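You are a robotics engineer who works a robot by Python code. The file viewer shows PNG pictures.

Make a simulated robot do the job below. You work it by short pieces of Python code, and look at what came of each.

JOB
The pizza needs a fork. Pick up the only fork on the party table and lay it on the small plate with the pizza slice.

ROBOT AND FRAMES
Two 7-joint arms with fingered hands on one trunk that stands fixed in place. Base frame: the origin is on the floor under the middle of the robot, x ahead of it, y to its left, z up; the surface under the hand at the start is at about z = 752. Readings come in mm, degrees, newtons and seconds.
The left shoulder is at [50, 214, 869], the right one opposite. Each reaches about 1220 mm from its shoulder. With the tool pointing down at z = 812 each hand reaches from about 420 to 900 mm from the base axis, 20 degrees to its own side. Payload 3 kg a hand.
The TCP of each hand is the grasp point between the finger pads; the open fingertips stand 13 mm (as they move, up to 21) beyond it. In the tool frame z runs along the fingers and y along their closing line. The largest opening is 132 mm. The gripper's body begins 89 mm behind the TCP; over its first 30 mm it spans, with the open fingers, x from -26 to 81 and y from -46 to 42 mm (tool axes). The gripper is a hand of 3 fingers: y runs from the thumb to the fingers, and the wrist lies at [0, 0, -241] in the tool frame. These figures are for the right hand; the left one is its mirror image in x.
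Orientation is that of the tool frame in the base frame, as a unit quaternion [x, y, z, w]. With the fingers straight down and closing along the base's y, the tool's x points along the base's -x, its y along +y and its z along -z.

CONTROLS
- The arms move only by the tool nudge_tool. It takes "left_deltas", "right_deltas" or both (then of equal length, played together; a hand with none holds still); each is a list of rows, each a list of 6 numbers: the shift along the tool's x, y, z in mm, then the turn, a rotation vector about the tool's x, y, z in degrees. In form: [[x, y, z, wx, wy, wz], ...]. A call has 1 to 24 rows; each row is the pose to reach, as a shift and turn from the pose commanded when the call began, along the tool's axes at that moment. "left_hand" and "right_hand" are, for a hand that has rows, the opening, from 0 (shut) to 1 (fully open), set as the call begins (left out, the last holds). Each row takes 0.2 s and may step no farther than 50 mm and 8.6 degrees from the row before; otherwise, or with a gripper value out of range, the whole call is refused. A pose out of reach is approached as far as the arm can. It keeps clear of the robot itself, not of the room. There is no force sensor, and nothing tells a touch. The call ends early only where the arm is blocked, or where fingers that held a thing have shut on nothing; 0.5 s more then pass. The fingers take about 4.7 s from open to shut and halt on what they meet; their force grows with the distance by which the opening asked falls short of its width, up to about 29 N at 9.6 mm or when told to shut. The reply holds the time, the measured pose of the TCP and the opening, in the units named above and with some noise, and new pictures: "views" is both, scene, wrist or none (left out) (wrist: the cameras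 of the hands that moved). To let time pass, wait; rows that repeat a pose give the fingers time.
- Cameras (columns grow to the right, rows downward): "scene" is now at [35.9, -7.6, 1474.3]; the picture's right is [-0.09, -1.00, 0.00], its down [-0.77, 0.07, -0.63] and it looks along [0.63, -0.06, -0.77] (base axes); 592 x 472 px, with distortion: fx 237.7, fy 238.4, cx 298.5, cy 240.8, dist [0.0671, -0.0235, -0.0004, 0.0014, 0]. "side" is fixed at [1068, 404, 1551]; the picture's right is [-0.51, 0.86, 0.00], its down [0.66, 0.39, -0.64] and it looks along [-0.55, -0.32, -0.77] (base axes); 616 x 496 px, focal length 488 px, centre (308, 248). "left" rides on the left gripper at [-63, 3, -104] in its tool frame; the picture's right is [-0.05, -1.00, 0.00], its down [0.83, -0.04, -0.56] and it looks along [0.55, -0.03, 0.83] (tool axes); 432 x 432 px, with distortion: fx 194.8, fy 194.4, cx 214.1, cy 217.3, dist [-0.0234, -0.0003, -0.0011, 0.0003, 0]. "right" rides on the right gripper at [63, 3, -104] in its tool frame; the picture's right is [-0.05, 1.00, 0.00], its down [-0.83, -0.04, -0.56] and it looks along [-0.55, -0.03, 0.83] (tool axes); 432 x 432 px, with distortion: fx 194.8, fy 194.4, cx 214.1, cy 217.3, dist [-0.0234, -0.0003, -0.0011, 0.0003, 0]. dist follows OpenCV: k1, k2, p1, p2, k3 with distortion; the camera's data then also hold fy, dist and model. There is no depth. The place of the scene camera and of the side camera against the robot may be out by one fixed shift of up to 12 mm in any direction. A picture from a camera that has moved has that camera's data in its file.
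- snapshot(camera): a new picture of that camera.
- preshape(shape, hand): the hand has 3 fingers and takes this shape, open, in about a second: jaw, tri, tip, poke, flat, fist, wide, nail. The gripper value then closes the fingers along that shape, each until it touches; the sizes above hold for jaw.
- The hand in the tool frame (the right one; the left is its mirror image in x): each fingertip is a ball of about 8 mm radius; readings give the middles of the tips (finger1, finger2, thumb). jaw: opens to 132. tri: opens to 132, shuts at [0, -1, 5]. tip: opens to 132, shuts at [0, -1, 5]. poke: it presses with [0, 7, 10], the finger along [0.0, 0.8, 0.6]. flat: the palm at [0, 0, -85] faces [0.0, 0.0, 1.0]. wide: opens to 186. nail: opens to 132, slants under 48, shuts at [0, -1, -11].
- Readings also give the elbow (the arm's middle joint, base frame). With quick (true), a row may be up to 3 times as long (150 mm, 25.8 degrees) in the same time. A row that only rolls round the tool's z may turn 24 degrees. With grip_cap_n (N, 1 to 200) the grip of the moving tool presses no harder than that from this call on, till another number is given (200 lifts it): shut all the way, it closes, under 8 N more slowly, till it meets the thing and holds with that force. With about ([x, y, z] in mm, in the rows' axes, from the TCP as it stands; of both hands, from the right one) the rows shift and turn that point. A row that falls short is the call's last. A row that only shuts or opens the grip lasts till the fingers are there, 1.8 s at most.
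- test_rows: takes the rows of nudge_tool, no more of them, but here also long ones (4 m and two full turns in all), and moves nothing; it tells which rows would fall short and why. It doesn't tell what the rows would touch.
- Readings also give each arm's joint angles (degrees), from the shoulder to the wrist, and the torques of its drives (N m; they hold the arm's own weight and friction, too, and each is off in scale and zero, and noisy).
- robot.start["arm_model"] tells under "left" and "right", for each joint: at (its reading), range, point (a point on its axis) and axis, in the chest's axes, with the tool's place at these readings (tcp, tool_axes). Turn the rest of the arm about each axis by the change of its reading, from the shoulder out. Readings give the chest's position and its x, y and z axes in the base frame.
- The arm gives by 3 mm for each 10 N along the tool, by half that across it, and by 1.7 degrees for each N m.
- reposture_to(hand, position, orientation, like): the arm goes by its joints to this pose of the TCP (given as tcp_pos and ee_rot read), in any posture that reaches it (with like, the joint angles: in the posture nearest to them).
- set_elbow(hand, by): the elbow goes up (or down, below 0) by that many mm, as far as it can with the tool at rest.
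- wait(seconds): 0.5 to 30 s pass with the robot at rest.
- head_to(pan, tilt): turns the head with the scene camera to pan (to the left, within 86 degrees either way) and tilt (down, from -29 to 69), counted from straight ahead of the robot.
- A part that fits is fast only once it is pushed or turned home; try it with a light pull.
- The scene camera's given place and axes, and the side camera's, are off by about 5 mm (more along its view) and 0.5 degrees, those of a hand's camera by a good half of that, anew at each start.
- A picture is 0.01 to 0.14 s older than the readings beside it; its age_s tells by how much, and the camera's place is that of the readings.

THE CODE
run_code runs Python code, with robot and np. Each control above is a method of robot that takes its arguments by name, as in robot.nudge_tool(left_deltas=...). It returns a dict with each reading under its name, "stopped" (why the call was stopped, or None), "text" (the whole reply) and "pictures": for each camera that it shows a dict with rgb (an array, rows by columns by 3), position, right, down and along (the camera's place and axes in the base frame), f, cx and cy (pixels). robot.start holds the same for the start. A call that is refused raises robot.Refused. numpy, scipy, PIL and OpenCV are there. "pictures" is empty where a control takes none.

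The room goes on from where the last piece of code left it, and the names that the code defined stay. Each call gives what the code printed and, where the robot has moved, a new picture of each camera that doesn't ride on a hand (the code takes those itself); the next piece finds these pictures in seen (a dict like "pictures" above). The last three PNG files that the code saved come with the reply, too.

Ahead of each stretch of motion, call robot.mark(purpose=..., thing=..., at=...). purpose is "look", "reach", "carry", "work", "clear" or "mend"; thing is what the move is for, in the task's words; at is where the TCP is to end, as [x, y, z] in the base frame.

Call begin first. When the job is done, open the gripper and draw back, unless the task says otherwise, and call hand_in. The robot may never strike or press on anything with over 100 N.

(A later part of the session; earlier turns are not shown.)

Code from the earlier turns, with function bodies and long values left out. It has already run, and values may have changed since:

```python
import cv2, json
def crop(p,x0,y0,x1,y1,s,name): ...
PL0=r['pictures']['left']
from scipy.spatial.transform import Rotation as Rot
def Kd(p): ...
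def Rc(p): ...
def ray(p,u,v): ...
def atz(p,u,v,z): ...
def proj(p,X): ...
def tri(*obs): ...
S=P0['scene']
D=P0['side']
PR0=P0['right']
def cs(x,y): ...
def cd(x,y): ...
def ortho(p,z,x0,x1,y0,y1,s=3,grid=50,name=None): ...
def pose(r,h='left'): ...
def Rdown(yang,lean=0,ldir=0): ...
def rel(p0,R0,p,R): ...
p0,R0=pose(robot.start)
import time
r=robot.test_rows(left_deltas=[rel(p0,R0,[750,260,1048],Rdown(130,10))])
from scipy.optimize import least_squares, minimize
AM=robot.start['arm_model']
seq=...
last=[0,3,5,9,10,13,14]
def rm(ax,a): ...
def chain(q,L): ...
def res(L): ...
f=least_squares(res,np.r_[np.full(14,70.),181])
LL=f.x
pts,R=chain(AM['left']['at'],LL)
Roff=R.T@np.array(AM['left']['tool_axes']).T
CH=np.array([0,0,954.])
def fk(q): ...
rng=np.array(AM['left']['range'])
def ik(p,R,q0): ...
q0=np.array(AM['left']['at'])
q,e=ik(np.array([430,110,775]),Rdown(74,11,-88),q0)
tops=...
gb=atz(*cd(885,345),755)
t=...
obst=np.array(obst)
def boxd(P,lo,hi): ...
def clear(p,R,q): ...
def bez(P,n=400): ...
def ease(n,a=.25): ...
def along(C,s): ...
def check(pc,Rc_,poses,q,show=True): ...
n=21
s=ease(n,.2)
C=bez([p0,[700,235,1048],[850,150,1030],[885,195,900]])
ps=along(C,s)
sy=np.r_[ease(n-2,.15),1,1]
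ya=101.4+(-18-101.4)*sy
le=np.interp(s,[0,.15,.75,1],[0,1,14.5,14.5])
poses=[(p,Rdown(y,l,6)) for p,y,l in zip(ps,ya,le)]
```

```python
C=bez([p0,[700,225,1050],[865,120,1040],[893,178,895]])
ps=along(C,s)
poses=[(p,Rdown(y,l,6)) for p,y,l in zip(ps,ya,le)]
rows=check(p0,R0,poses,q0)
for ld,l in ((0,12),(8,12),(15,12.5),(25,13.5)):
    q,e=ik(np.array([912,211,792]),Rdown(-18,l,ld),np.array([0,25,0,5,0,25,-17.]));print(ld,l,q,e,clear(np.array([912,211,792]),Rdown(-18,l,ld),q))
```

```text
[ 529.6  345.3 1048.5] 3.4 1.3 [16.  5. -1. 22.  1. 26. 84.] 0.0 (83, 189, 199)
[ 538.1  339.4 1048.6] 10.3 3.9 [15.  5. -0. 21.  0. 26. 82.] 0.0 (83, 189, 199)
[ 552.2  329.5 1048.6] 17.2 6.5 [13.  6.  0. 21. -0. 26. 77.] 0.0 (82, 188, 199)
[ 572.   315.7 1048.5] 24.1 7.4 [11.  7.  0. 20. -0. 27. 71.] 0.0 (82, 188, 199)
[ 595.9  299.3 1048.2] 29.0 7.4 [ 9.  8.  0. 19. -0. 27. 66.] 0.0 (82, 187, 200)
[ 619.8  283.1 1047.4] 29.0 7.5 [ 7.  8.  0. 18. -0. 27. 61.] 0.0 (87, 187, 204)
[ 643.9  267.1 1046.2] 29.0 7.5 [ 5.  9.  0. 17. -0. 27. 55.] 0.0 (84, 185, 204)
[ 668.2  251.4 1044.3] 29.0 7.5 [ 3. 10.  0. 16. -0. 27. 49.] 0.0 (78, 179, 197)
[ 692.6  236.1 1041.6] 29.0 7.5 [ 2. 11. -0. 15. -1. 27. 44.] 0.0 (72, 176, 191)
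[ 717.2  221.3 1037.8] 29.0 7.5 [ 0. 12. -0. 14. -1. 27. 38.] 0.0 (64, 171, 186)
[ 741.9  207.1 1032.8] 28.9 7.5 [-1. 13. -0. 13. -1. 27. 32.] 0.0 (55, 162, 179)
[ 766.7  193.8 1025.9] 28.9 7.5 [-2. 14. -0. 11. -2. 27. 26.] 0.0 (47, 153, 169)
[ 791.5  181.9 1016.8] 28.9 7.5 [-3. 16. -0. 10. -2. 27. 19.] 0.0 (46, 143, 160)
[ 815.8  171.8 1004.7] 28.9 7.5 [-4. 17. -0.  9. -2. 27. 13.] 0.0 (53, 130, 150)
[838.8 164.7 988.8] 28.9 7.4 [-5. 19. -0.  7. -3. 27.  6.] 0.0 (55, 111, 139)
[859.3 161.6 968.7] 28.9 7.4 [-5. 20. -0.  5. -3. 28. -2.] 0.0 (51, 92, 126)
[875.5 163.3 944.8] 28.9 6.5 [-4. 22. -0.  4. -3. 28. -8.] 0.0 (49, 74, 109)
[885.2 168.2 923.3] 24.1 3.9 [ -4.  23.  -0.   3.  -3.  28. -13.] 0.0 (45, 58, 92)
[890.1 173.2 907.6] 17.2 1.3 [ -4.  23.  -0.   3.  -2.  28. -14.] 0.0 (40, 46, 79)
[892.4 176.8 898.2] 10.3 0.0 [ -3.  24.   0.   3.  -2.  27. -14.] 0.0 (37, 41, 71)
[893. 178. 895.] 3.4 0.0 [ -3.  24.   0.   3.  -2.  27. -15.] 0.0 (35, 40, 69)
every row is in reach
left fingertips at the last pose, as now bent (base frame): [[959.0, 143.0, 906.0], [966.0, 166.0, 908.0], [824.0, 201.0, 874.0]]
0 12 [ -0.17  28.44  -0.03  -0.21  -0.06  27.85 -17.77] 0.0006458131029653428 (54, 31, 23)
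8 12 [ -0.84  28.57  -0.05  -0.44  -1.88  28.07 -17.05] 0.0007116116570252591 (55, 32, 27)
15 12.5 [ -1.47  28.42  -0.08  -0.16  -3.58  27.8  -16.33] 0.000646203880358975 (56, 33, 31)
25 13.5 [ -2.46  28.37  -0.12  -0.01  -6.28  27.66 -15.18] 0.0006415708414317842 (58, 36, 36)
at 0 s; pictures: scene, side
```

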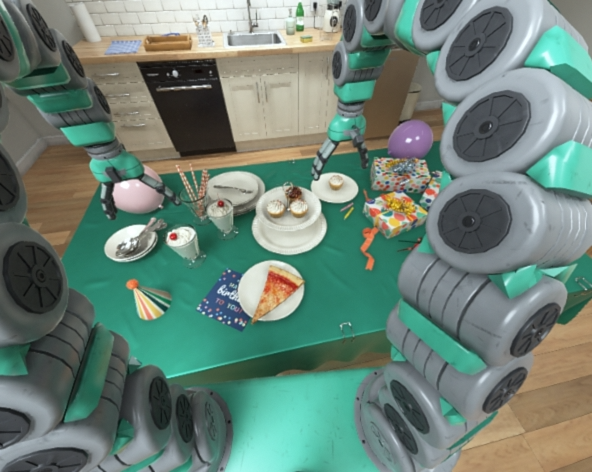

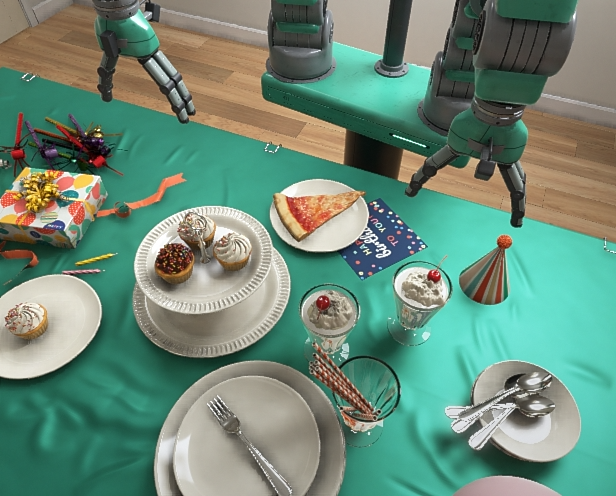

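```python
def avg(cam,n=6):
    ps=[robot.snapshot(camera=cam)['pictures'][cam] for _ in range(n)]
    p=dict(ps[-1]);p['rgb']=np.mean([x['rgb'] for x in ps],0).round().astype(np.uint8)
    for k in ('position','right','down','along'): p[k]=np.mean([x[k] for x in ps],0)
    return p
robot.mark(purpose='reach',thing='fork',at=[911,211,795])
r=robot.preshape(shape='nail',hand='left');print(r['left_fingertips'],r['left_tcp_pos'])
r1=robot.nudge_tool(left_deltas=rows,left_hand=26/132,views='wrist')
pc,Rcm=poses[-1]
print(r1['text'])
PL1=r1['pictures']['left']
crop(PL1,0,0,432,432,2,'a.png')
```

```text
[[-11.2, 73.7, 5.1], [11.6, 73.5, 4.9], [-0.1, -74.8, 4.1]] [526.8, 347.3, 1048.6]
clock: 5.4
left_tcp_pos: [892.2, 178.2, 895.0]
left_ee_rot: [0.801, 0.586, 0.107, 0.06]
left_finger_gap: 26.0
left_shape: nail
left_fingertips: [[-11.4, 20.8, -11.6], [12.0, 21.5, -10.4], [0.4, -22.2, -12.1]]
left_joint angles: [3.9, 24.0, -4.9, 2.5, 0.0, 27.9, -12.1]
left_joint torques: [0.16, -23.5, 0.19, -6.08, 0.06, -0.03, 0.05]
left_elbow: [573.0, 191.9, 1194.0]
right_tcp_pos: [605.7, -174.3, 1077.5]
right_ee_rot: [-0.1, 0.995, -0.001, 0.0]
right_finger_gap: 131.8
right_shape: jaw
right_fingertips: [[11.2, 73.8, 5.5], [-11.7, 74.5, 4.6], [-0.2, -75.0, 4.0]]
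right_joint angles: [-21.0, 7.6, 11.6, 15.9, -21.3, 30.5, -90.5]
right_joint torques: [0.22, -14.45, -5.99, -3.49, 0.07, 0.06, 0.25]
right_elbow: [366.8, -220.4, 1419.8]
left joints allow a turn about the tool's z of: [160.0, -190.0]
chest position: [0.1, 0.4, 954.0]
chest axes: [[1.0, 0.0, 0.0], [0.0, 1.0, 0.0], [0.0, 0.0, 1.0]]
head pan, tilt: [-5.1, 50.6]
at 5 s; pictures: scene, side, a.png
```

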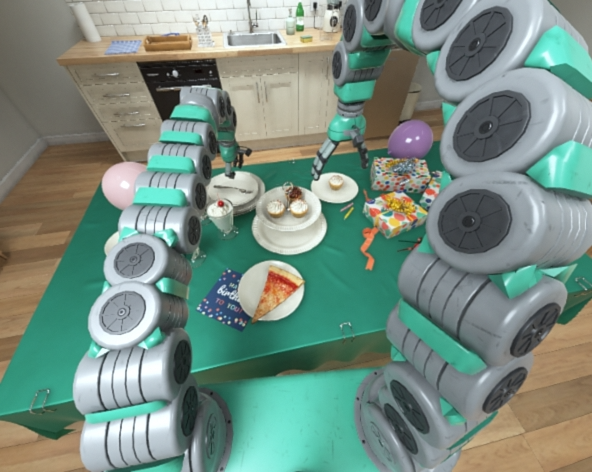

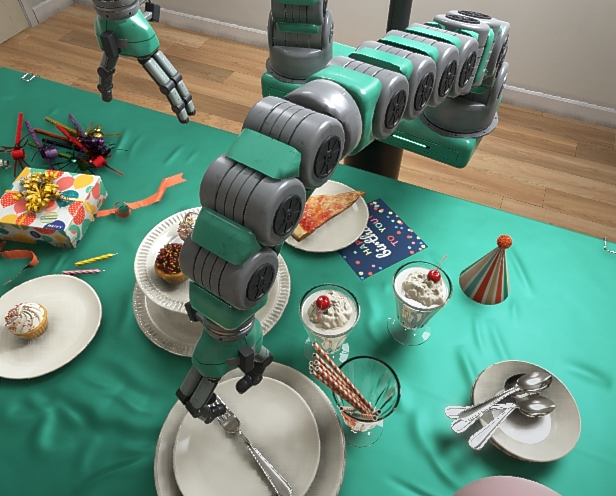

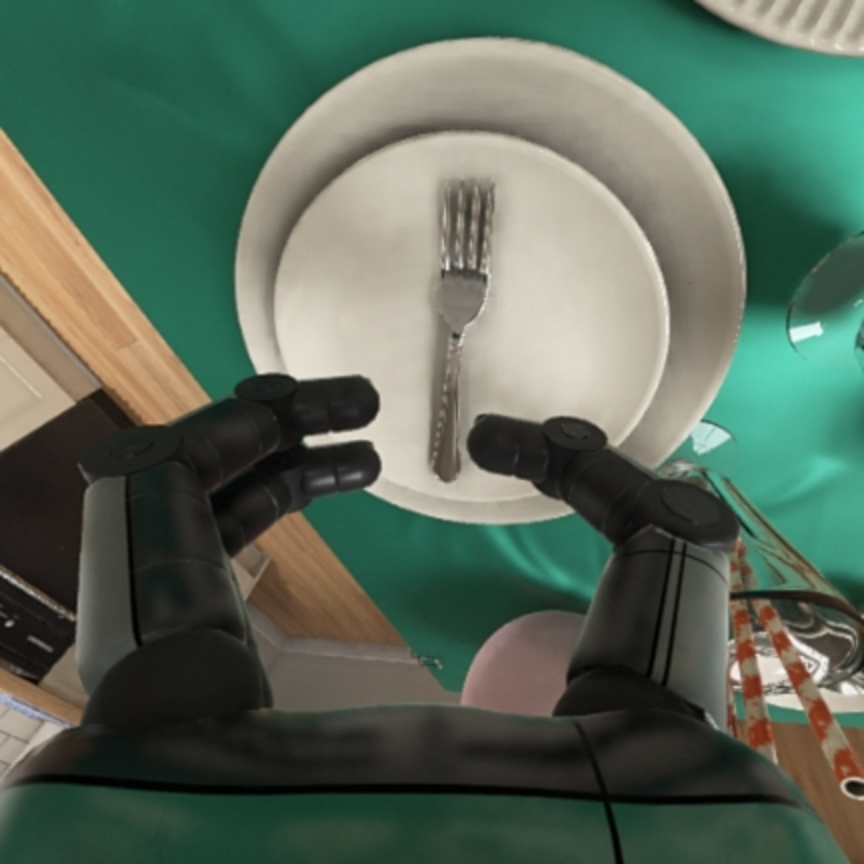

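```python
PL1=avg('left');S1=avg('scene');D1=avg('side')
crop(PL1,170,75,300,255,6,'a.png')
crop(PL1,100,165,330,275,5,'b.png')
crop(D,195,385,305,496,9,'c.png')
p1,R1=pose(r1)
def intool(P,p,R,u,v,x):
    o,r=ray(P,u,v);o=R.inv().apply(o-p);r=R.inv().apply(r);return o+r*(x-o[0])/r[0]
print(intool(PL1,p1,R1,573/2,431/2,-9),intool(PL1,p1,R1,693/2,507/2,-10),intool(PL1,p1,R1,264/2,385/2,-21),intool(PL1,p1,R1,132/2,445/2,-22))
print(proj(PL1,p1+R1.apply(r1['left_fingertips']))*2)
print(proj(D1,p1+R1.apply(r1['left_fingertips'])),proj(S1,p1+R1.apply(r1['left_fingertips'])))
```

```text
[ -9.   -37.52 -16.78] [-10.   -53.43 -45.55] [-21.    39.75 -21.59] [-22.    53.36 -48.29]
[[354.54 403.61]
 [357.13 468.72]
 [507.   447.1 ]]
[[214.76 399.59]
 [224.29 412.2 ]
 [245.63 388.64]] [[238.34 166.85]
 [232.89 165.68]
 [231.94 174.19]]
at 5 s; pictures: a.png, b.png, c.png
```

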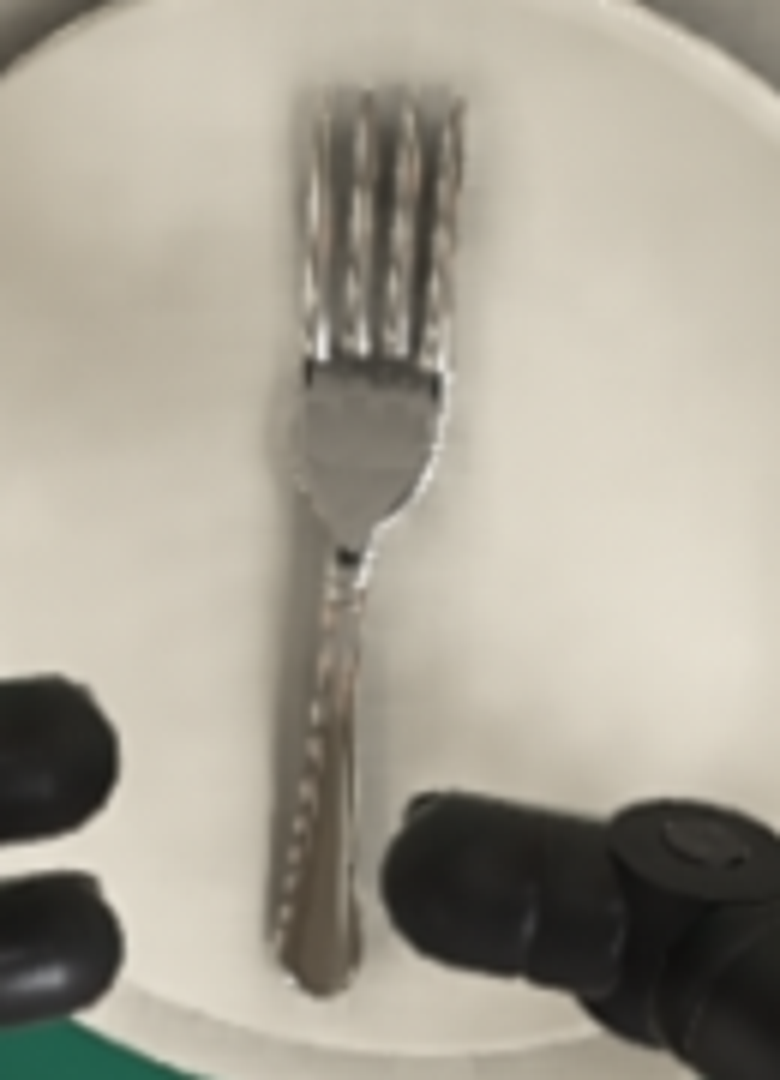

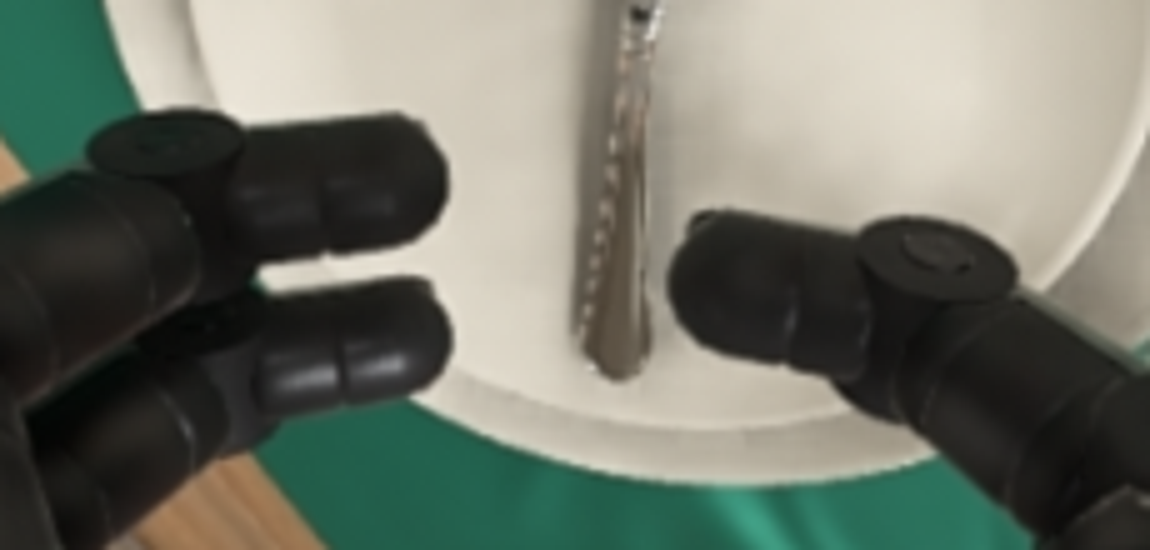

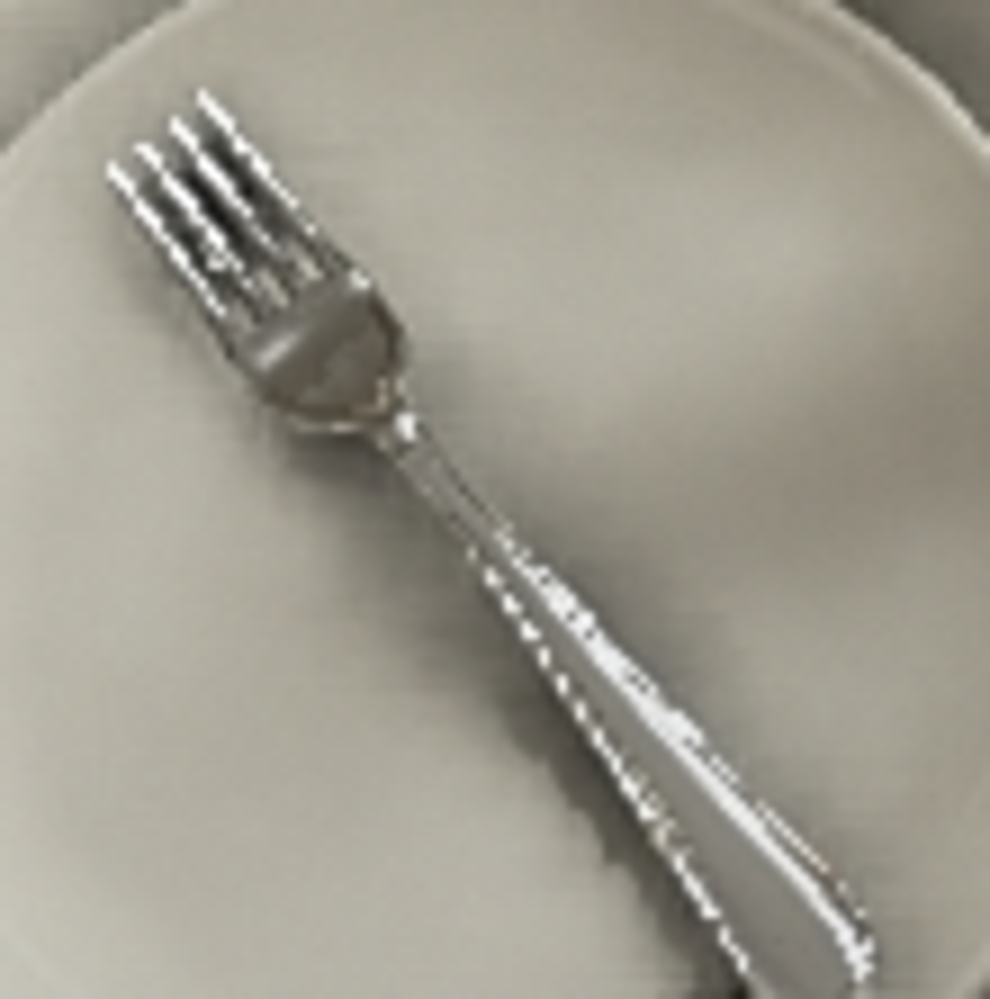

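```python
from scipy.ndimage import map_coordinates, gaussian_filter
def l1(x,y): return (PL1,170+x/6-.5,75+y/6-.5)
def d9(x,y): return (D,195+x/9-.5,385+y/9-.5)
def s12(x,y): return (S,195+x/12-.5,160+y/12-.5)
def d5(x,y): return (D,250+x/5-.5,160+y/5-.5)
def h(P,x,y): return (P,x/2-.5,y/2-.5)
PT={'tineL':[l1(325,92),d9(110,165)],'tineR':[l1(458,98),d9(203,93)],'tineM':[l1(390,90),d9(158,132),s12(695,383)],
'slot':[l1(375,362),d9(297,305),s12(597,378)],'neck':[l1(350,550),d9(390,420),s12(530,355)],'end':[l1(320,997),s12(220,318)],
'straw':[h(PL1,855,787),cd(805,272),cs(153,70)],
'ptip':[cs(462,868),d5(578,165),h(PL0,560,484)],
'crl':[cs(553,578),d5(243,406),h(PL0,685,356),h(PR0,697,176)],
'crr':[cs(724,657),d5(118,175),h(PL0,733,444),h(PR0,613,29)],
'nap1':[cs(182,800),d5(888,433),h(PL0,442,407)],'nap2':[cs(337,590),d5(562,602),h(PL0,555,303),h(PR0,819,221)],
'nap3':[cs(410,908),d5(650,190),h(PL0,531,481)],
'ch1':[cs(67,432),d5(920,580),h(PL0,441,257)],'ch2':[cs(304,268),(D,322.5,301.5),h(PL0,778,33),h(PR0,835,450)]}
for k,v in PT.items(): print(k,tri(*v))
def circ(c,a): return np.c_[c[0]+c[3]*np.cos(a),c[1]+c[3]*np.sin(a),np.full(len(a),c[2])]
def edges(P,c,arcs,w=3):
    a=np.radians(np.concatenate([np.arange(*ar,6) for ar in arcs]))
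    uv=proj(P,circ(c,a));t=proj(P,circ(c,a+.01))-uv;n=np.c_[t[:,1],-t[:,0]];n/=np.linalg.norm(n,axis=1)[:,None]
    g=gaussian_filter(P['rgb'][...,0].astype(float),.6);o=[]
    ss=np.arange(-w,w+.01,.1)
    for u,m in zip(uv,n):
        if not(4<u[0]<g.shape[1]-5 and 4<u[1]<g.shape[0]-5): continue
        f=lambda d: map_coordinates(g,(u+(ss+d)[:,None]*m)[:,::-1].T,order=3)
        gr=np.abs(f(.5)-f(-.5));i=gr.argmax()
        if 2<i<len(ss)-3 and gr[i]>6:o.append(u+ss[i]*m)
    return np.array(o)
def fitc(P,uv,z):
    X=np.array([atz(P,*u,z) for u in uv])[:,:2]
    f=least_squares(lambda c:np.linalg.norm(X-c[:2],axis=1)-c[2],np.r_[X.mean(0),110],loss='soft_l1',f_scale=.5);return np.array([f.x[0],f.x[1],z,f.x[2]]),np.median(np.abs(f.fun))
init={('top','L1'):[h(PL1,*u) for u in [(470,130),(274,310),(669,330),(480,501),(620,445),(340,172)]],
('big','L1'):[h(PL1,*u) for u in [(490,37),(236,280),(746,280),(500,523),(680,447)]],
('top','D'):[cd(*u) for u in [(450,143),(135,470),(722,420),(660,620),(250,210)]],
('big','D'):[cd(*u) for u in [(470,81),(57,520),(822,450),(250,160)]],
('big','S'):[s12(*u) for u in [(520,132),(842,330),(760,210),(200,225)]],
('top','S'):[s12(*u) for u in [(757,310),(650,490),(480,548),(145,350),(190,460)]],
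('piz','S'):[cs(*u) for u in [(560,550),(391,710),(721,700),(560,855)]],
('piz','D'):[d5(*u) for u in [(340,95),(99,270),(596,280),(350,461)]],
('piz','L0'):[h(PL0,*u) for u in [(675,336),(553,430),(740,390),(600,492),(600,358)]],
('piz','R0'):[h(PR0,*u) for u in [(608,85),(710,205),(790,170),(860,90),(640,172)]]}
arcs={('top','L1'):[(70,100),(150,370)],('big','L1'):[(70,100),(145,370)],('top','D'):[(85,330)],('big','D'):[(95,325)],('big','S'):[(-100,40)],('top','S'):[(175,290)],
('piz','S'):[(-70,135),(170,260)],('piz','D'):[(-70,135),(170,255)],('piz','L0'):[(-70,135)],('piz','R0'):[(-70,105)]}
ED={};ims=[]
for k,v in init.items():
    P=v[0][0];z=772 if k[0]=='piz' else 810
    c,_=fitc(P,[x[1:] for x in v],z)
    for w in (3,2):
        e=edges(P,c,arcs[k],w);c,m=fitc(P,e,z)
    ED[k]=(P,e);print(k,c,round(m,2),len(e))
```

```text
tineL (array([890.4, 119.7, 816.4]), [2.6, 2.6])
tineR (array([873.2, 125.3, 818.2]), [1.4, 1.4])
tineM (array([880.9, 120.3, 804.7]), [4.0, 3.3, 2.2])
slot (array([891.6, 156.6, 800.2]), [2.6, 1.9, 1.8])
neck (array([900.7, 182.6, 805.7]), [4.1, 1.0, 3.4])
end (array([935.5, 296.4, 799.5]), [0.0, 0.0])
straw (array([816.5, 305. , 956.2]), [43.9, 30.0, 27.9])
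ptip (array([307.6, 108.4, 771.1]), [2.6, 4.9, 6.5])
crl (array([505.5,  52. , 768.9]), [4.5, 5.5, 8.4, 0.8])
crr (array([426.6, -62.3, 779.8]), [3.6, 5.6, 8.3, 2.5])
nap1 (array([373.5, 286.3, 758.4]), [3.1, 3.3, 5.2])
nap2 (array([518.4, 205.9, 753.7]), [5.5, 2.7, 6.5, 3.8])
nap3 (array([292.7, 139.7, 757.7]), [2.0, 5.4, 6.6])
ch1 (array([553.3, 340.4, 905.2]), [3.3, 1.6, 4.8])
ch2 (array([690.4, 210.7, 903.8]), [5.0, 4.0, 6.9, 1.1])
('top', 'L1') [907.83 204.92 810.   100.4 ] 0.27 40
('big', 'L1') [905.22 204.36 810.   124.52] 0.52 40
('top', 'D') [909.5  205.24 810.   108.05] 0.46 41
('big', 'D') [911.07 212.24 810.   139.66] 0.38 36
('big', 'S') [891.18 203.35 810.   137.11] 0.39 23
('top', 'S') [891.54 197.07 810.   101.32] 0.96 19
('piz', 'S') [421.12  50.56 772.   108.77] 0.63 50
('piz', 'D') [413.39  44.57 772.   109.84] 0.68 49
('piz', 'L0') [417.    61.32 772.   105.65] 0.5 35
('piz', 'R0') [416.98  48.92 772.   108.71] 0.37 26
at 5 s; pictures: none, as the robot has not moved
```

```python
PT.pop('straw',None)
camid={id(S):0,id(S1):0,id(D):1,id(D1):1,id(PL0):2,id(PL1):2,id(PR0):3}
def adj(P,x):
    c=x[6*camid[id(P)]:6*camid[id(P)]+6];Q=dict(P);R=Rc(P)
    Q['position']=np.array(P['position'])+R.T@c[:3]
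    R2=Rot.from_rotvec(c[3:],degrees=True).as_matrix().T@R
    Q['right'],Q['down'],Q['along']=R2;return Q
ft=p1+R1.apply([[-11.5,21.2,-11],[11.7,21.2,-11],[0,-22.2,-12]])
KN=[(PL1,ft[0],(174.9,200.7),1.2),(PL1,ft[1],(177.3,232.5),1.2),(PL1,ft[2],(249.1,221.9),1.2)]
sig=np.r_[[6,6,9,.4,.4,.4]*2,[2,2,3,.3,.3,.3]*2]
def BA(PT,ED,KN,same=True):
    names=list(PT);cn=['top','big','piz']
    x0=np.r_[np.zeros(24),[908,205,800,108],[908,208,795,138],[417,50,772,108],np.concatenate([tri(*PT[k])[0] for k in names])]
    und={k:cv2.undistortPoints(e[:,None,:].astype(float),*Kd(P))[:,0] for k,(P,e) in ED.items()}
    def r(x):
        o=[x[:24]/sig];cache={}
        def A(P):
            if id(P) not in cache: cache[id(P)]=adj(P,x)
            return cache[id(P)]
        for i,k in enumerate(names):
            X=x[36+3*i:39+3*i]
            for P,u,v in PT[k]: o.append((proj(A(P),X)[0]-[u,v])/.7)
            if k.startswith('nap'): o.append([(X[2]-753.5)/2.5])
        for k,(P,e) in ED.items():
            c=x[24+4*cn.index(k[0]):28+4*cn.index(k[0])];Q=A(P)
            d=np.c_[und[k],np.ones(len(e))]@Rc(Q);t=(c[2]-Q['position'][2])/d[:,2];X=Q['position']+d*t[:,None]
            o.append((np.linalg.norm(X[:,:2]-c[:2],axis=1)-c[3])/(t/P['f'])/1.2)
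        for P,X,uv,sg in KN: o.append((proj(A(P),X)[0]-uv)/sg)
        if same:o.append([(x[27]-x[35])/.3])
        return np.concatenate(o)
    f=least_squares(r,x0,loss='soft_l1');x=f.x
    sd=np.sqrt(np.diag(np.linalg.inv(f.jac.T@f.jac)))
    print('cost',f.cost,len(f.fun));print(x[:24].reshape(4,6))
    for i,k in enumerate(cn):print(k,x[24+4*i:28+4*i],sd[24+4*i:28+4*i])
    for i,k in enumerate(names):print(k,x[36+3*i:39+3*i],sd[36+3*i:39+3*i],[round(float(np.linalg.norm(proj(adj(P,x),x[36+3*i:39+3*i])[0]-[u,v])),1) for P,u,v in PT[k]])
    print([(proj(adj(P,x),X)[0]-uv).round(1) for P,X,uv,sg in KN])
    return x
xb=BA(PT,ED,KN,False)
```

```text
cost 35.519813727165385 478
[[-1.31 -3.49  0.54 -0.34 -0.11 -0.33]
 [ 4.22  2.31  5.06 -0.27 -0.03 -0.25]
 [ 0.88  1.04 -5.87  0.28  0.43 -0.03]
 [ 0.44  1.06 -0.22 -0.18  0.01  0.24]]
top [907.97 209.81 797.96 109.  ] [0.85 0.94 1.62 0.63]
big [907.63 214.22 788.41 142.23] [0.92 1.03 1.92 0.95]
piz [419.82  52.37 771.   108.48] [1.32 1.27 1.6  0.45]
tineL [889.18 119.57 798.99] [0.98 0.81 2.67] [0.1, 0.3]
tineR [870.76 124.93 798.72] [0.88 0.78 2.77] [0.1, 0.1]
tineM [880.13 121.85 797.38] [0.93 0.8  2.49] [0.2, 0.2, 0.6]
slot [891.05 159.43 792.11] [0.96 0.94 2.3 ] [0.2, 0.2, 0.5]
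neck [900.32 187.59 800.18] [0.97 1.05 2.13] [0.2, 0.1, 0.7]
end [934.43 302.03 794.27] [2.28 3.87 4.21] [0.0, 0.0]
ptip [309.31 108.54 768.09] [2.18 1.99 2.53] [0.1, 0.3, 0.4]
crl [508.04  54.06 768.4 ] [1.38 1.48 2.18] [0.3, 0.8, 0.1, 0.7]
crr [430.39 -60.89 778.58] [1.6  1.56 2.22] [0.2, 0.3, 1.3, 0.2]
nap1 [373.69 287.28 753.63] [2.04 1.81 1.9 ] [0.2, 0.6, 0.6]
nap2 [520.74 207.61 751.92] [1.33 1.44 1.91] [0.4, 0.9, 0.3, 0.6]
nap3 [293.72 139.6  753.92] [2.15 1.99 1.89] [0.3, 0.2, 0.4]
ch1 [554.33 342.62 900.99] [1.1  0.98 2.41] [0.3, 0.1, 0.0]
ch2 [693.57 213.42 904.15] [0.79 0.93 1.61] [0.2, 0.3, 0.2, 0.3]
[array([0.7, 0.3]), array([0.3, 0.6]), array([-0.4, -0. ])]
at 5 s; pictures: none, as the robot has not moved
```

```python
from scipy.spatial.transform import Slerp
PIN=np.array([0,-.5,-11.4])
Rg=Rdown(-16.8,11.7,3)
G=np.array([908.9,216.3,798.5])
tgt=G+[0,0,22]-Rg.apply(PIN)
n=8;s=ease(n,.35)
ps=along(bez([pc,[905,200,860],tgt+[0,0,25],tgt]),s)
sl=Slerp([0,1],Rot.concatenate([Rcm,Rg]))
poses=[(p,sl(t)) for p,t in zip(ps,np.clip(s,0,1))]
rows=check(pc,Rcm,poses,np.array(r1['left_joint angles']))
if 'short' not in robot.test_rows(left_deltas=rows)['text']:
    robot.mark(purpose='reach',thing='fork',at=[float(v) for v in (G-Rg.apply(PIN)).round(0)])
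    r2=robot.nudge_tool(left_deltas=rows,views='wrist');pc,Rcm=poses[-1]
    print(r2['stopped'],{k:v for k,v in r2.items() if k.startswith('left')});print(pc,(Rcm.inv()*pose(r2)[1]).as_rotvec(degrees=True))
    PL2=avg('left');crop(PL2,0,0,432,432,2,'a.png');crop(PL2,150,20,290,290,4,'b.png')
```

```text
[893.9 179.7 892.3] 3.3 0.1 [ -2.  24.  -1.   3.  -2.  27. -14.] 0.0 (34, 39, 66)
[896.6 184.8 884.2] 10.0 0.3 [ -3.  24.  -0.   3.  -2.  27. -15.] 0.0 (30, 35, 59)
[900.9 193.2 870.5] 16.6 0.5 [ -2.  25.   0.   2.  -2.  28. -16.] 0.0 (28, 29, 49)
[905.3 202.1 854.8] 18.6 0.6 [ -1.  26.   0.   1.  -1.  28. -16.] 0.0 (31, 23, 37)
[908.9 209.9 838.3] 18.6 0.6 [ -1.  27.   0.  -0.  -1.  29. -17.] 0.0 (34, 19, 29)
[911.1 214.8 822.6] 16.6 0.5 [ -0.  28.   0.  -1.  -1.  29. -17.] 0.0 (39, 18, 25)
[911.6 216.2 812.8] 10.0 0.3 [ -0.  29.   0.  -1.  -1.  29. -17.] 0.0 (43, 21, 24)
[911.7 216.3 809.4] 3.3 0.1 [ -0.  29.   0.  -1.  -1.  29. -17.] 0.0 (44, 23, 23)
every row is in reach
left fingertips at the last pose, as now bent (base frame): [[925.0, 198.0, 823.0], [932.0, 221.0, 825.0], [888.0, 222.0, 817.0]]
None {'left_tcp_pos': [911.2, 215.7, 809.5], 'left_ee_rot': [0.799, 0.593, 0.084, 0.056], 'left_finger_gap': 26.0, 'left_shape': 'nail', 'left_fingertips': [[-11.4, 20.8, -11.6], [12.0, 21.5, -10.4], [0.4, -22.2, -12.1]], 'left_joint angles': [4.7, 28.8, -3.3, -1.7, -0.7, 29.6, -15.0], 'left_joint torques': [0.44, -23.49, -0.57, -5.15, 0.18, -0.15, 0.09], 'left_elbow': [601.2, 218.5, 1100.3], "left joints allow a turn about the tool's z of": [150.0, -190.0]}
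[911.68 216.28 809.43] [ 0.1  -0.06  0.03]
at 7 s; pictures: scene, side, a.png, b.png
```

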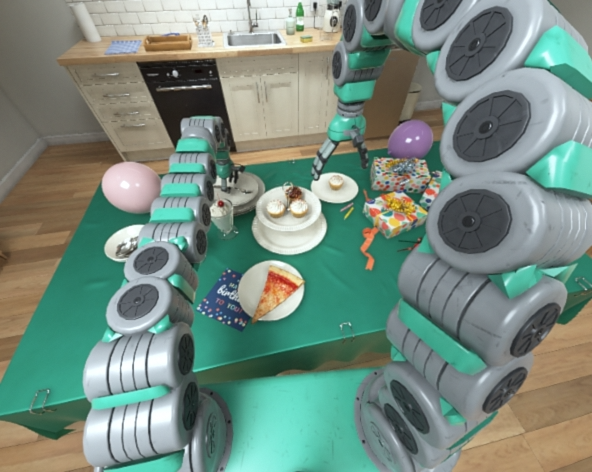

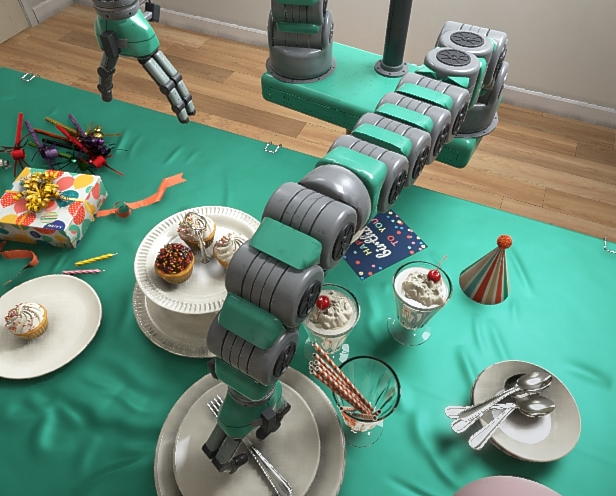

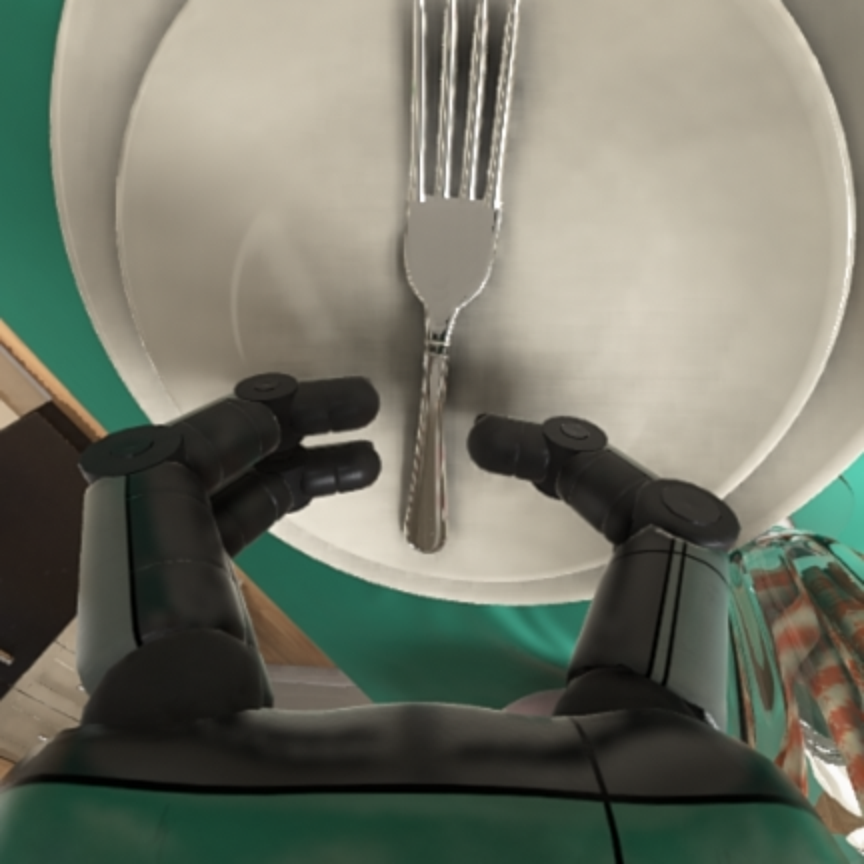

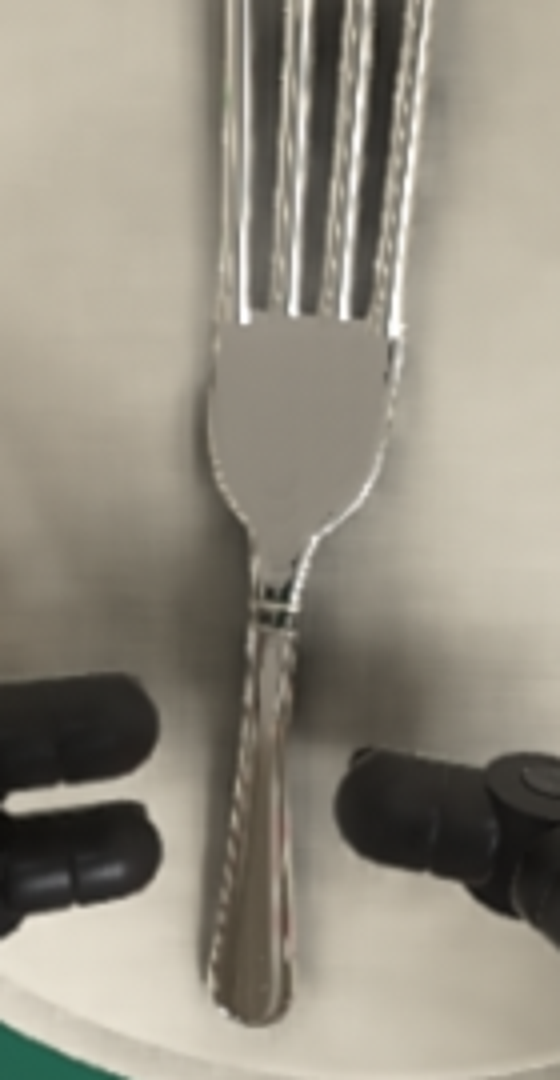

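```python
camid[id(PL2)]=2
def l2(x,y): return (PL2,150+x/4-.5,20+y/4-.5)
PT['slot']=[l1(375,358),d9(297,305),s12(597,378),l2(311,314)]
PT['end']=[l1(320,997),s12(220,318),l2(254,1027)]
PT['neck']=[l1(351,534),d9(382,408),l2(283,537)]
PT['collar']=[l1(346,578),l2(273,612),d9(420,458)]
A2=adj(PL2,xb)
for k,c,ar in (('top',xb[24:28],[(60,110),(135,215),(-70,10)]),('big',xb[28:32],[(50,105),(135,160),(-60,10)])):
    e=edges(A2,c,ar,3);cc,m=fitc(A2,e,c[2]);e=edges(A2,cc,ar,2);print(k,fitc(A2,e,c[2]),len(e));ED[(k,'L2')]=(PL2,e)
xb=BA(PT,ED,KN,True)
A2=adj(PL2,xb);A1=adj(PL1,xb)
for k in ('slot','neck','collar','end'):
    print(k,tri(*[(adj(P,xb),u,v) for P,u,v in PT[k] if camid[id(P)]==2]))
# handle centre line height: hand camera against side camera
AD=adj(D,xb);AS=adj(S,xb)
for z in (792,796,800,804):
    a=[atz(A2,*l2(*u)[1:],z)[:2] for u in [(273,612),(266,700),(260,800),(254,900)]]
    b=[atz(AD,*d9(*u)[1:],z)[:2] for u in [(420,458),(490,545),(575,650),(670,770),(790,930)]]
    c=[atz(AS,*s12(*u)[1:],z)[:2] for u in [(495,341),(440,331),(380,326),(320,322),(260,319)]]
    a,b,c=map(np.array,(a,b,c));print(z,[np.interp([205,217,230],v[:,1],v[:,0]) for v in (a,b,c)])
print('widths',[(atz(A2,*l2((a+b)/2,y)[1:],798).round(1),np.linalg.norm(atz(A2,*l2(a,y)[1:],798)-atz(A2,*l2(b,y)[1:],798)).round(1)) for a,b,y in [(248,299,612),(241,292,700),(229,291,800),(215,295,900),(208,295,980)]])
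```

```text
top (array([908.46, 212.51, 797.96, 111.03]), np.float64(0.5001801869066327)) 24
big (array([907.63, 215.76, 788.41, 144.57]), np.float64(0.24520510305094945)) 24
cost 67.3471467093038 537
[[-0.1  -2.43 -0.32 -0.21 -0.17 -0.53]
 [ 5.21  4.06  5.44 -0.12 -0.11 -0.38]
 [ 0.63  0.36 -5.44 -0.01  0.6  -0.2 ]
 [ 0.33  1.09 -0.16 -0.18  0.05  0.16]]
top [907.61 210.9  800.05 108.57] [0.67 0.79 1.12 0.39]
big [906.99 215.07 790.77 141.35] [0.75 0.88 1.2  0.64]
piz [419.56  51.47 771.83 108.53] [1.16 1.14 1.46 0.37]
tineL [889.19 120.2  799.95] [0.89 0.79 2.42] [0.0, 0.1]
tineR [870.88 125.43 799.65] [0.85 0.78 2.58] [0.2, 0.4]
tineM [880.2  122.42 798.41] [0.88 0.8  2.28] [0.3, 0.4, 0.7]
slot [890.5  159.68 791.9 ] [0.75 0.7  2.16] [0.8, 0.3, 0.9, 0.2]
neck [898.84 185.72 800.26] [0.77 0.84 1.91] [0.7, 0.0, 0.3]
end [932.21 301.02 798.1 ] [1.87 4.05 3.41] [0.9, 0.4, 0.4]
ptip [308.78 107.18 769.1 ] [2.04 1.89 2.46] [0.1, 0.3, 0.5]
crl [507.82  53.49 769.06] [1.29 1.4  2.08] [0.3, 0.8, 0.1, 0.6]
crr [430.65 -61.6  779.74] [1.49 1.47 2.08] [0.2, 0.3, 1.4, 0.2]
nap1 [372.5  286.04 753.97] [1.87 1.7  1.9 ] [0.2, 0.7, 0.5]
nap2 [520.02 206.98 752.29] [1.21 1.35 1.81] [0.5, 0.9, 0.2, 0.6]
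nap3 [292.93 138.08 754.57] [1.98 1.87 1.93] [0.3, 0.2, 0.4]
ch1 [553.51 342.27 901.11] [1.07 0.9  2.36] [0.1, 0.0, 0.0]
ch2 [693.03 213.76 903.76] [0.8  0.92 1.63] [0.2, 0.5, 0.3, 0.2]
collar [902.51 196.28 801.1 ] [0.76 0.92 1.89] [2.8, 0.5, 0.1]
[array([0.5, 0.3]), array([-0. ,  0.7]), array([-0.5,  0.2])]
slot (array([891. , 159.7, 790.5]), [0.4, 0.4])
neck (array([899.6, 186.3, 798.1]), [0.4, 0.4])
collar (array([941.4, 254.3, 657.3]), [0.2, 0.2])
end (array([929.4, 293.5, 804.2]), [0.4, 0.4])
792 [array([906.52, 910.25, 914.07]), array([903.92, 907.55, 911.45]), array([919.26, 923.42, 926.8 ])]
796 [array([905.93, 909.63, 913.45]), array([904.45, 908.08, 911.98]), array([914.54, 918.69, 921.87])]
800 [array([905.35, 909.  , 912.82]), array([904.98, 908.61, 912.51]), array([909.81, 913.97, 916.94])]
804 [array([904.76, 908.38, 912.2 ]), array([905.51, 909.14, 913.05]), array([905.09, 909.24, 912.01])]
widths [(array([903.3, 197.9, 798. ]), np.float64(8.2)), (array([908.1, 213.3, 798. ]), np.float64(8.9)), (array([914.3, 234.1, 798. ]), np.float64(11.9)), (array([921.6, 259.6, 798. ]), np.float64(17.3)), (array([928.6, 284.6, 798. ]), np.float64(20.8))]
at 7 s; pictures: none, as the robot has not moved
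```

```python
G=np.array([909.8,220,800.0])
tgt=G-Rg.apply(PIN)+[.4,.4,0]
s=ease(5,.4)
poses=[(p,Rg) for p in along(bez([pc,tgt+[0,0,10],tgt]),s)]
rows=check(pc,Rcm,poses,np.array(r2['left_joint angles']))
r3=robot.nudge_tool(left_deltas=rows,left_hand=20/132,views='wrist');pc,Rcm=poses[-1]
def rep(r):
    print(r['stopped'],{k:v for k,v in r.items() if k.startswith('left')});print('err',pose(r)[0]-pc,(Rcm.inv()*pose(r)[1]).as_rotvec(degrees=True))
rep(r3)
PL3=avg('left',3);crop(PL3,0,0,432,432,2,'a.png');crop(PL3,140,150,310,300,6,'b.png');crop(avg('side',3),180,396,310,496,7,'c.png')
```

```text
[911.9 216.9 807.8] 1.8 0.0 [  1.  29.  -0.  -1.  -1.  29. -17.] 0.0 (44, 23, 23)
[912.4 218.5 802.8] 5.3 0.0 [  0.  29.  -0.  -1.  -1.  29. -17.] 0.0 (46, 24, 21)
[912.8 219.9 795.9] 7.0 0.0 [  0.  29.  -0.  -1.  -1.  29. -17.] 0.0 (48, 27, 20)
[913.  220.3 790.7] 5.3 0.0 [  0.  29.   0.  -1.  -1.  29. -17.] 0.0 (50, 29, 19)
[913.  220.4 788.9] 1.8 0.0 [  0.  29.   0.  -1.  -1.  29. -17.] 0.0 (51, 29, 19)
every row is in reach
left fingertips at the last pose, as now bent (base frame): [[926.0, 202.0, 803.0], [933.0, 225.0, 804.0], [889.0, 226.0, 796.0]]
None {'left_tcp_pos': [913.9, 220.2, 790.1], 'left_ee_rot': [0.799, 0.593, 0.084, 0.056], 'left_finger_gap': 19.9, 'left_shape': 'nail', 'left_fingertips': [[-11.9, 17.7, -11.0], [12.2, 17.6, -11.0], [-0.4, -17.6, -12.8]], 'left_joint angles': [4.8, 29.4, -3.2, -1.8, -0.8, 29.1, -15.3], 'left_joint torques': [-0.14, -13.49, -0.61, 1.91, 0.22, 0.52, 0.02], 'left_elbow': [605.5, 223.0, 1089.2], "left joints allow a turn about the tool's z of": [150.0, -190.0]}
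err [ 0.92 -0.18  1.17] [ 0.1  -0.06  0.03]
at 9 s; pictures: scene, side, a.png, b.png, c.png
```

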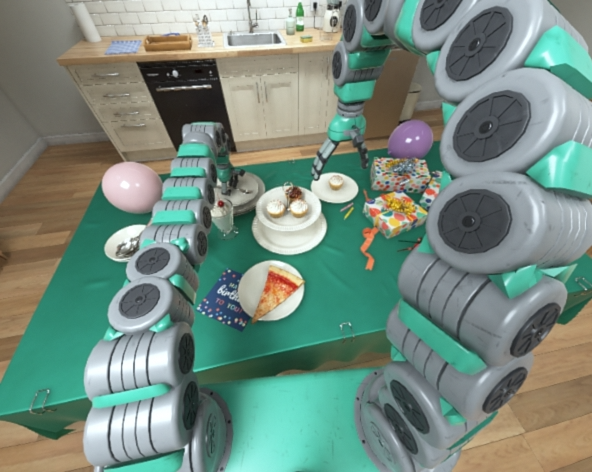

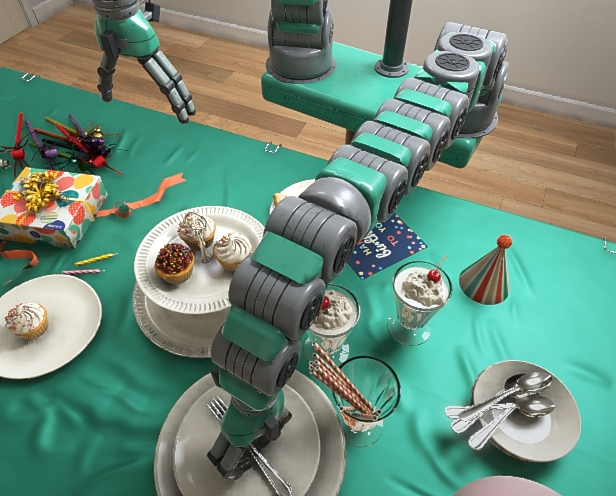

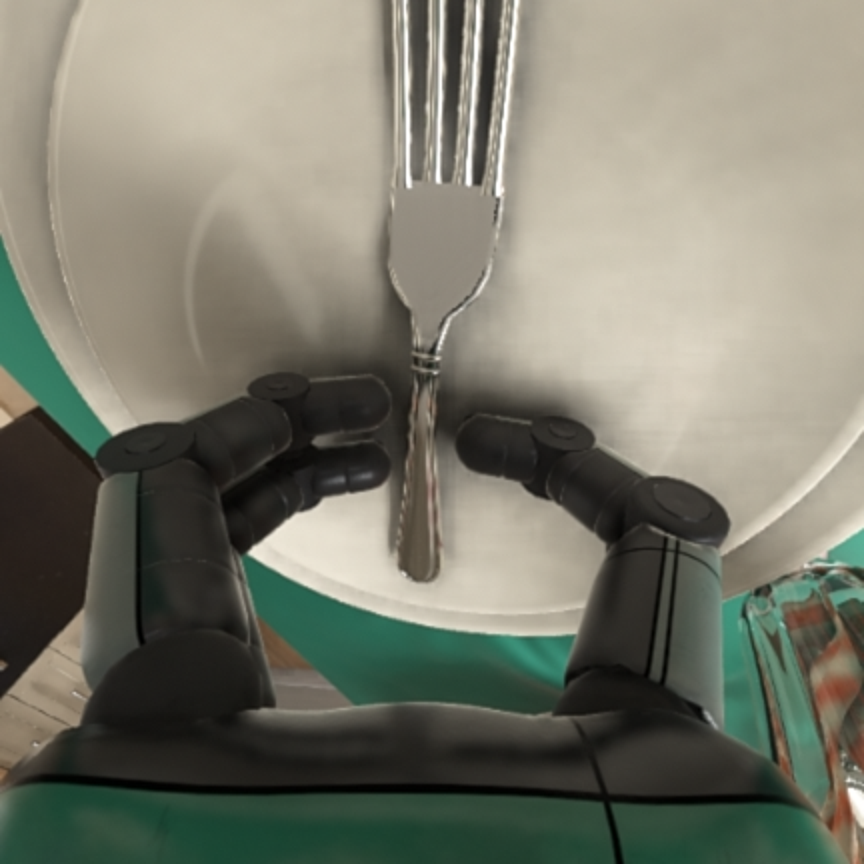

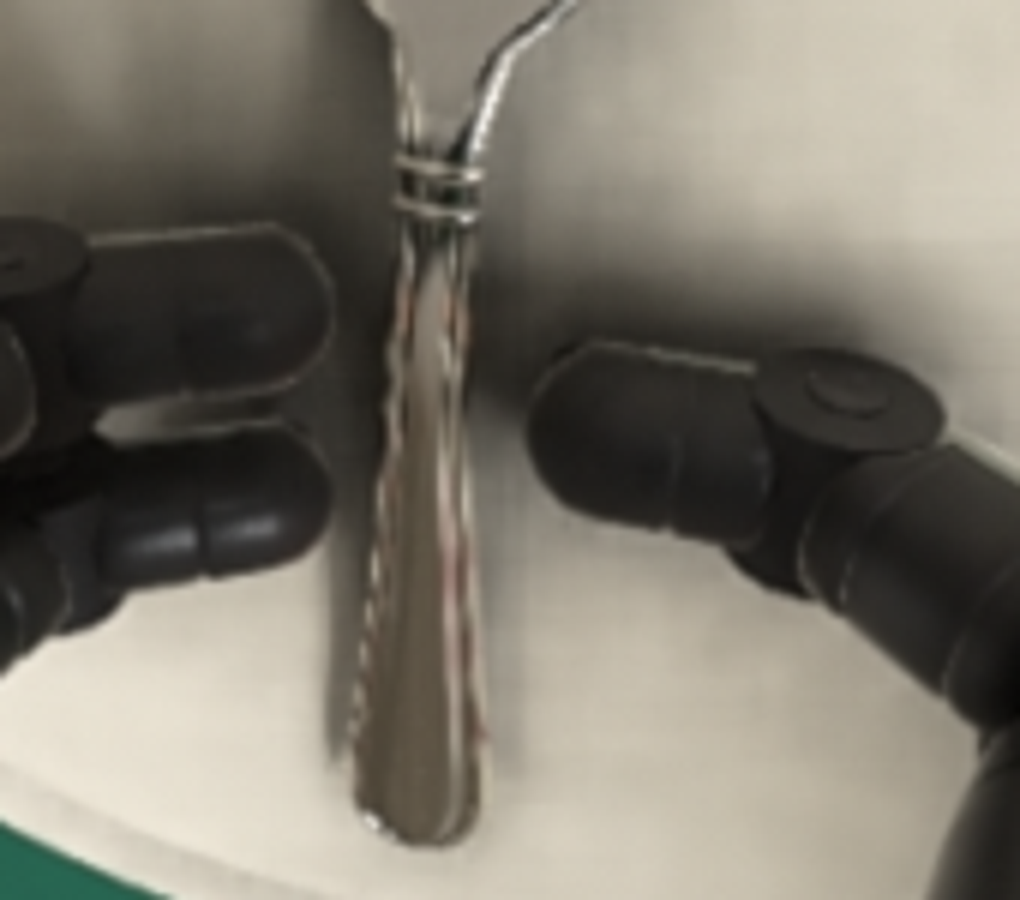

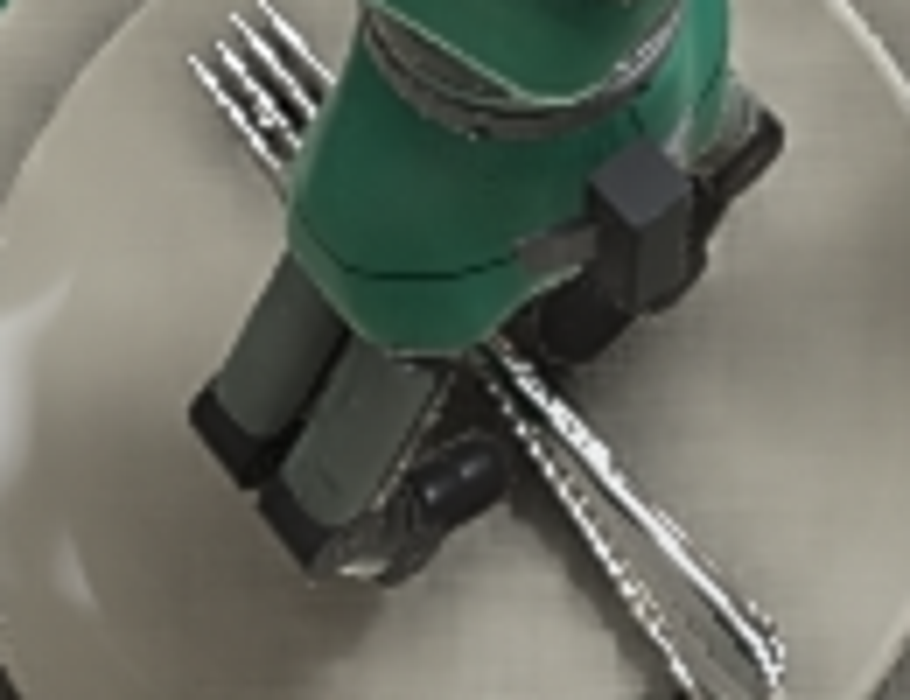

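```python
r4=robot.nudge_tool(left_deltas=[[0,0,0,0,0,0]],left_hand=0,grip_cap_n=8,views='wrist');rep(r4)
PL4=avg('left',3);crop(PL4,0,0,432,432,2,'a.png');crop(PL4,140,150,310,300,6,'b.png');crop(avg('side',3),180,396,310,496,7,'c.png')
```

```text
None {'left_tcp_pos': [911.7, 220.1, 788.6], 'left_ee_rot': [0.799, 0.593, 0.084, 0.056], 'left_finger_gap': 4.7, 'left_shape': 'nail', 'left_fingertips': [[-11.8, 7.6, -11.2], [12.1, 9.4, -11.3], [-0.1, -12.6, -12.7]], 'left_joint angles': [4.9, 29.3, -3.2, -1.6, -0.8, 29.0, -15.2], 'left_joint torques': [0.26, -22.88, -0.31, -5.37, 0.21, -0.07, 0.04], 'left_elbow': [605.4, 221.3, 1089.5], "left joints allow a turn about the tool's z of": [150.0, -190.0]}
err [-1.28 -0.28 -0.33] [ 0.1  -0.06  0.03]
at 11 s; pictures: scene, side, a.png, b.png, c.png
```

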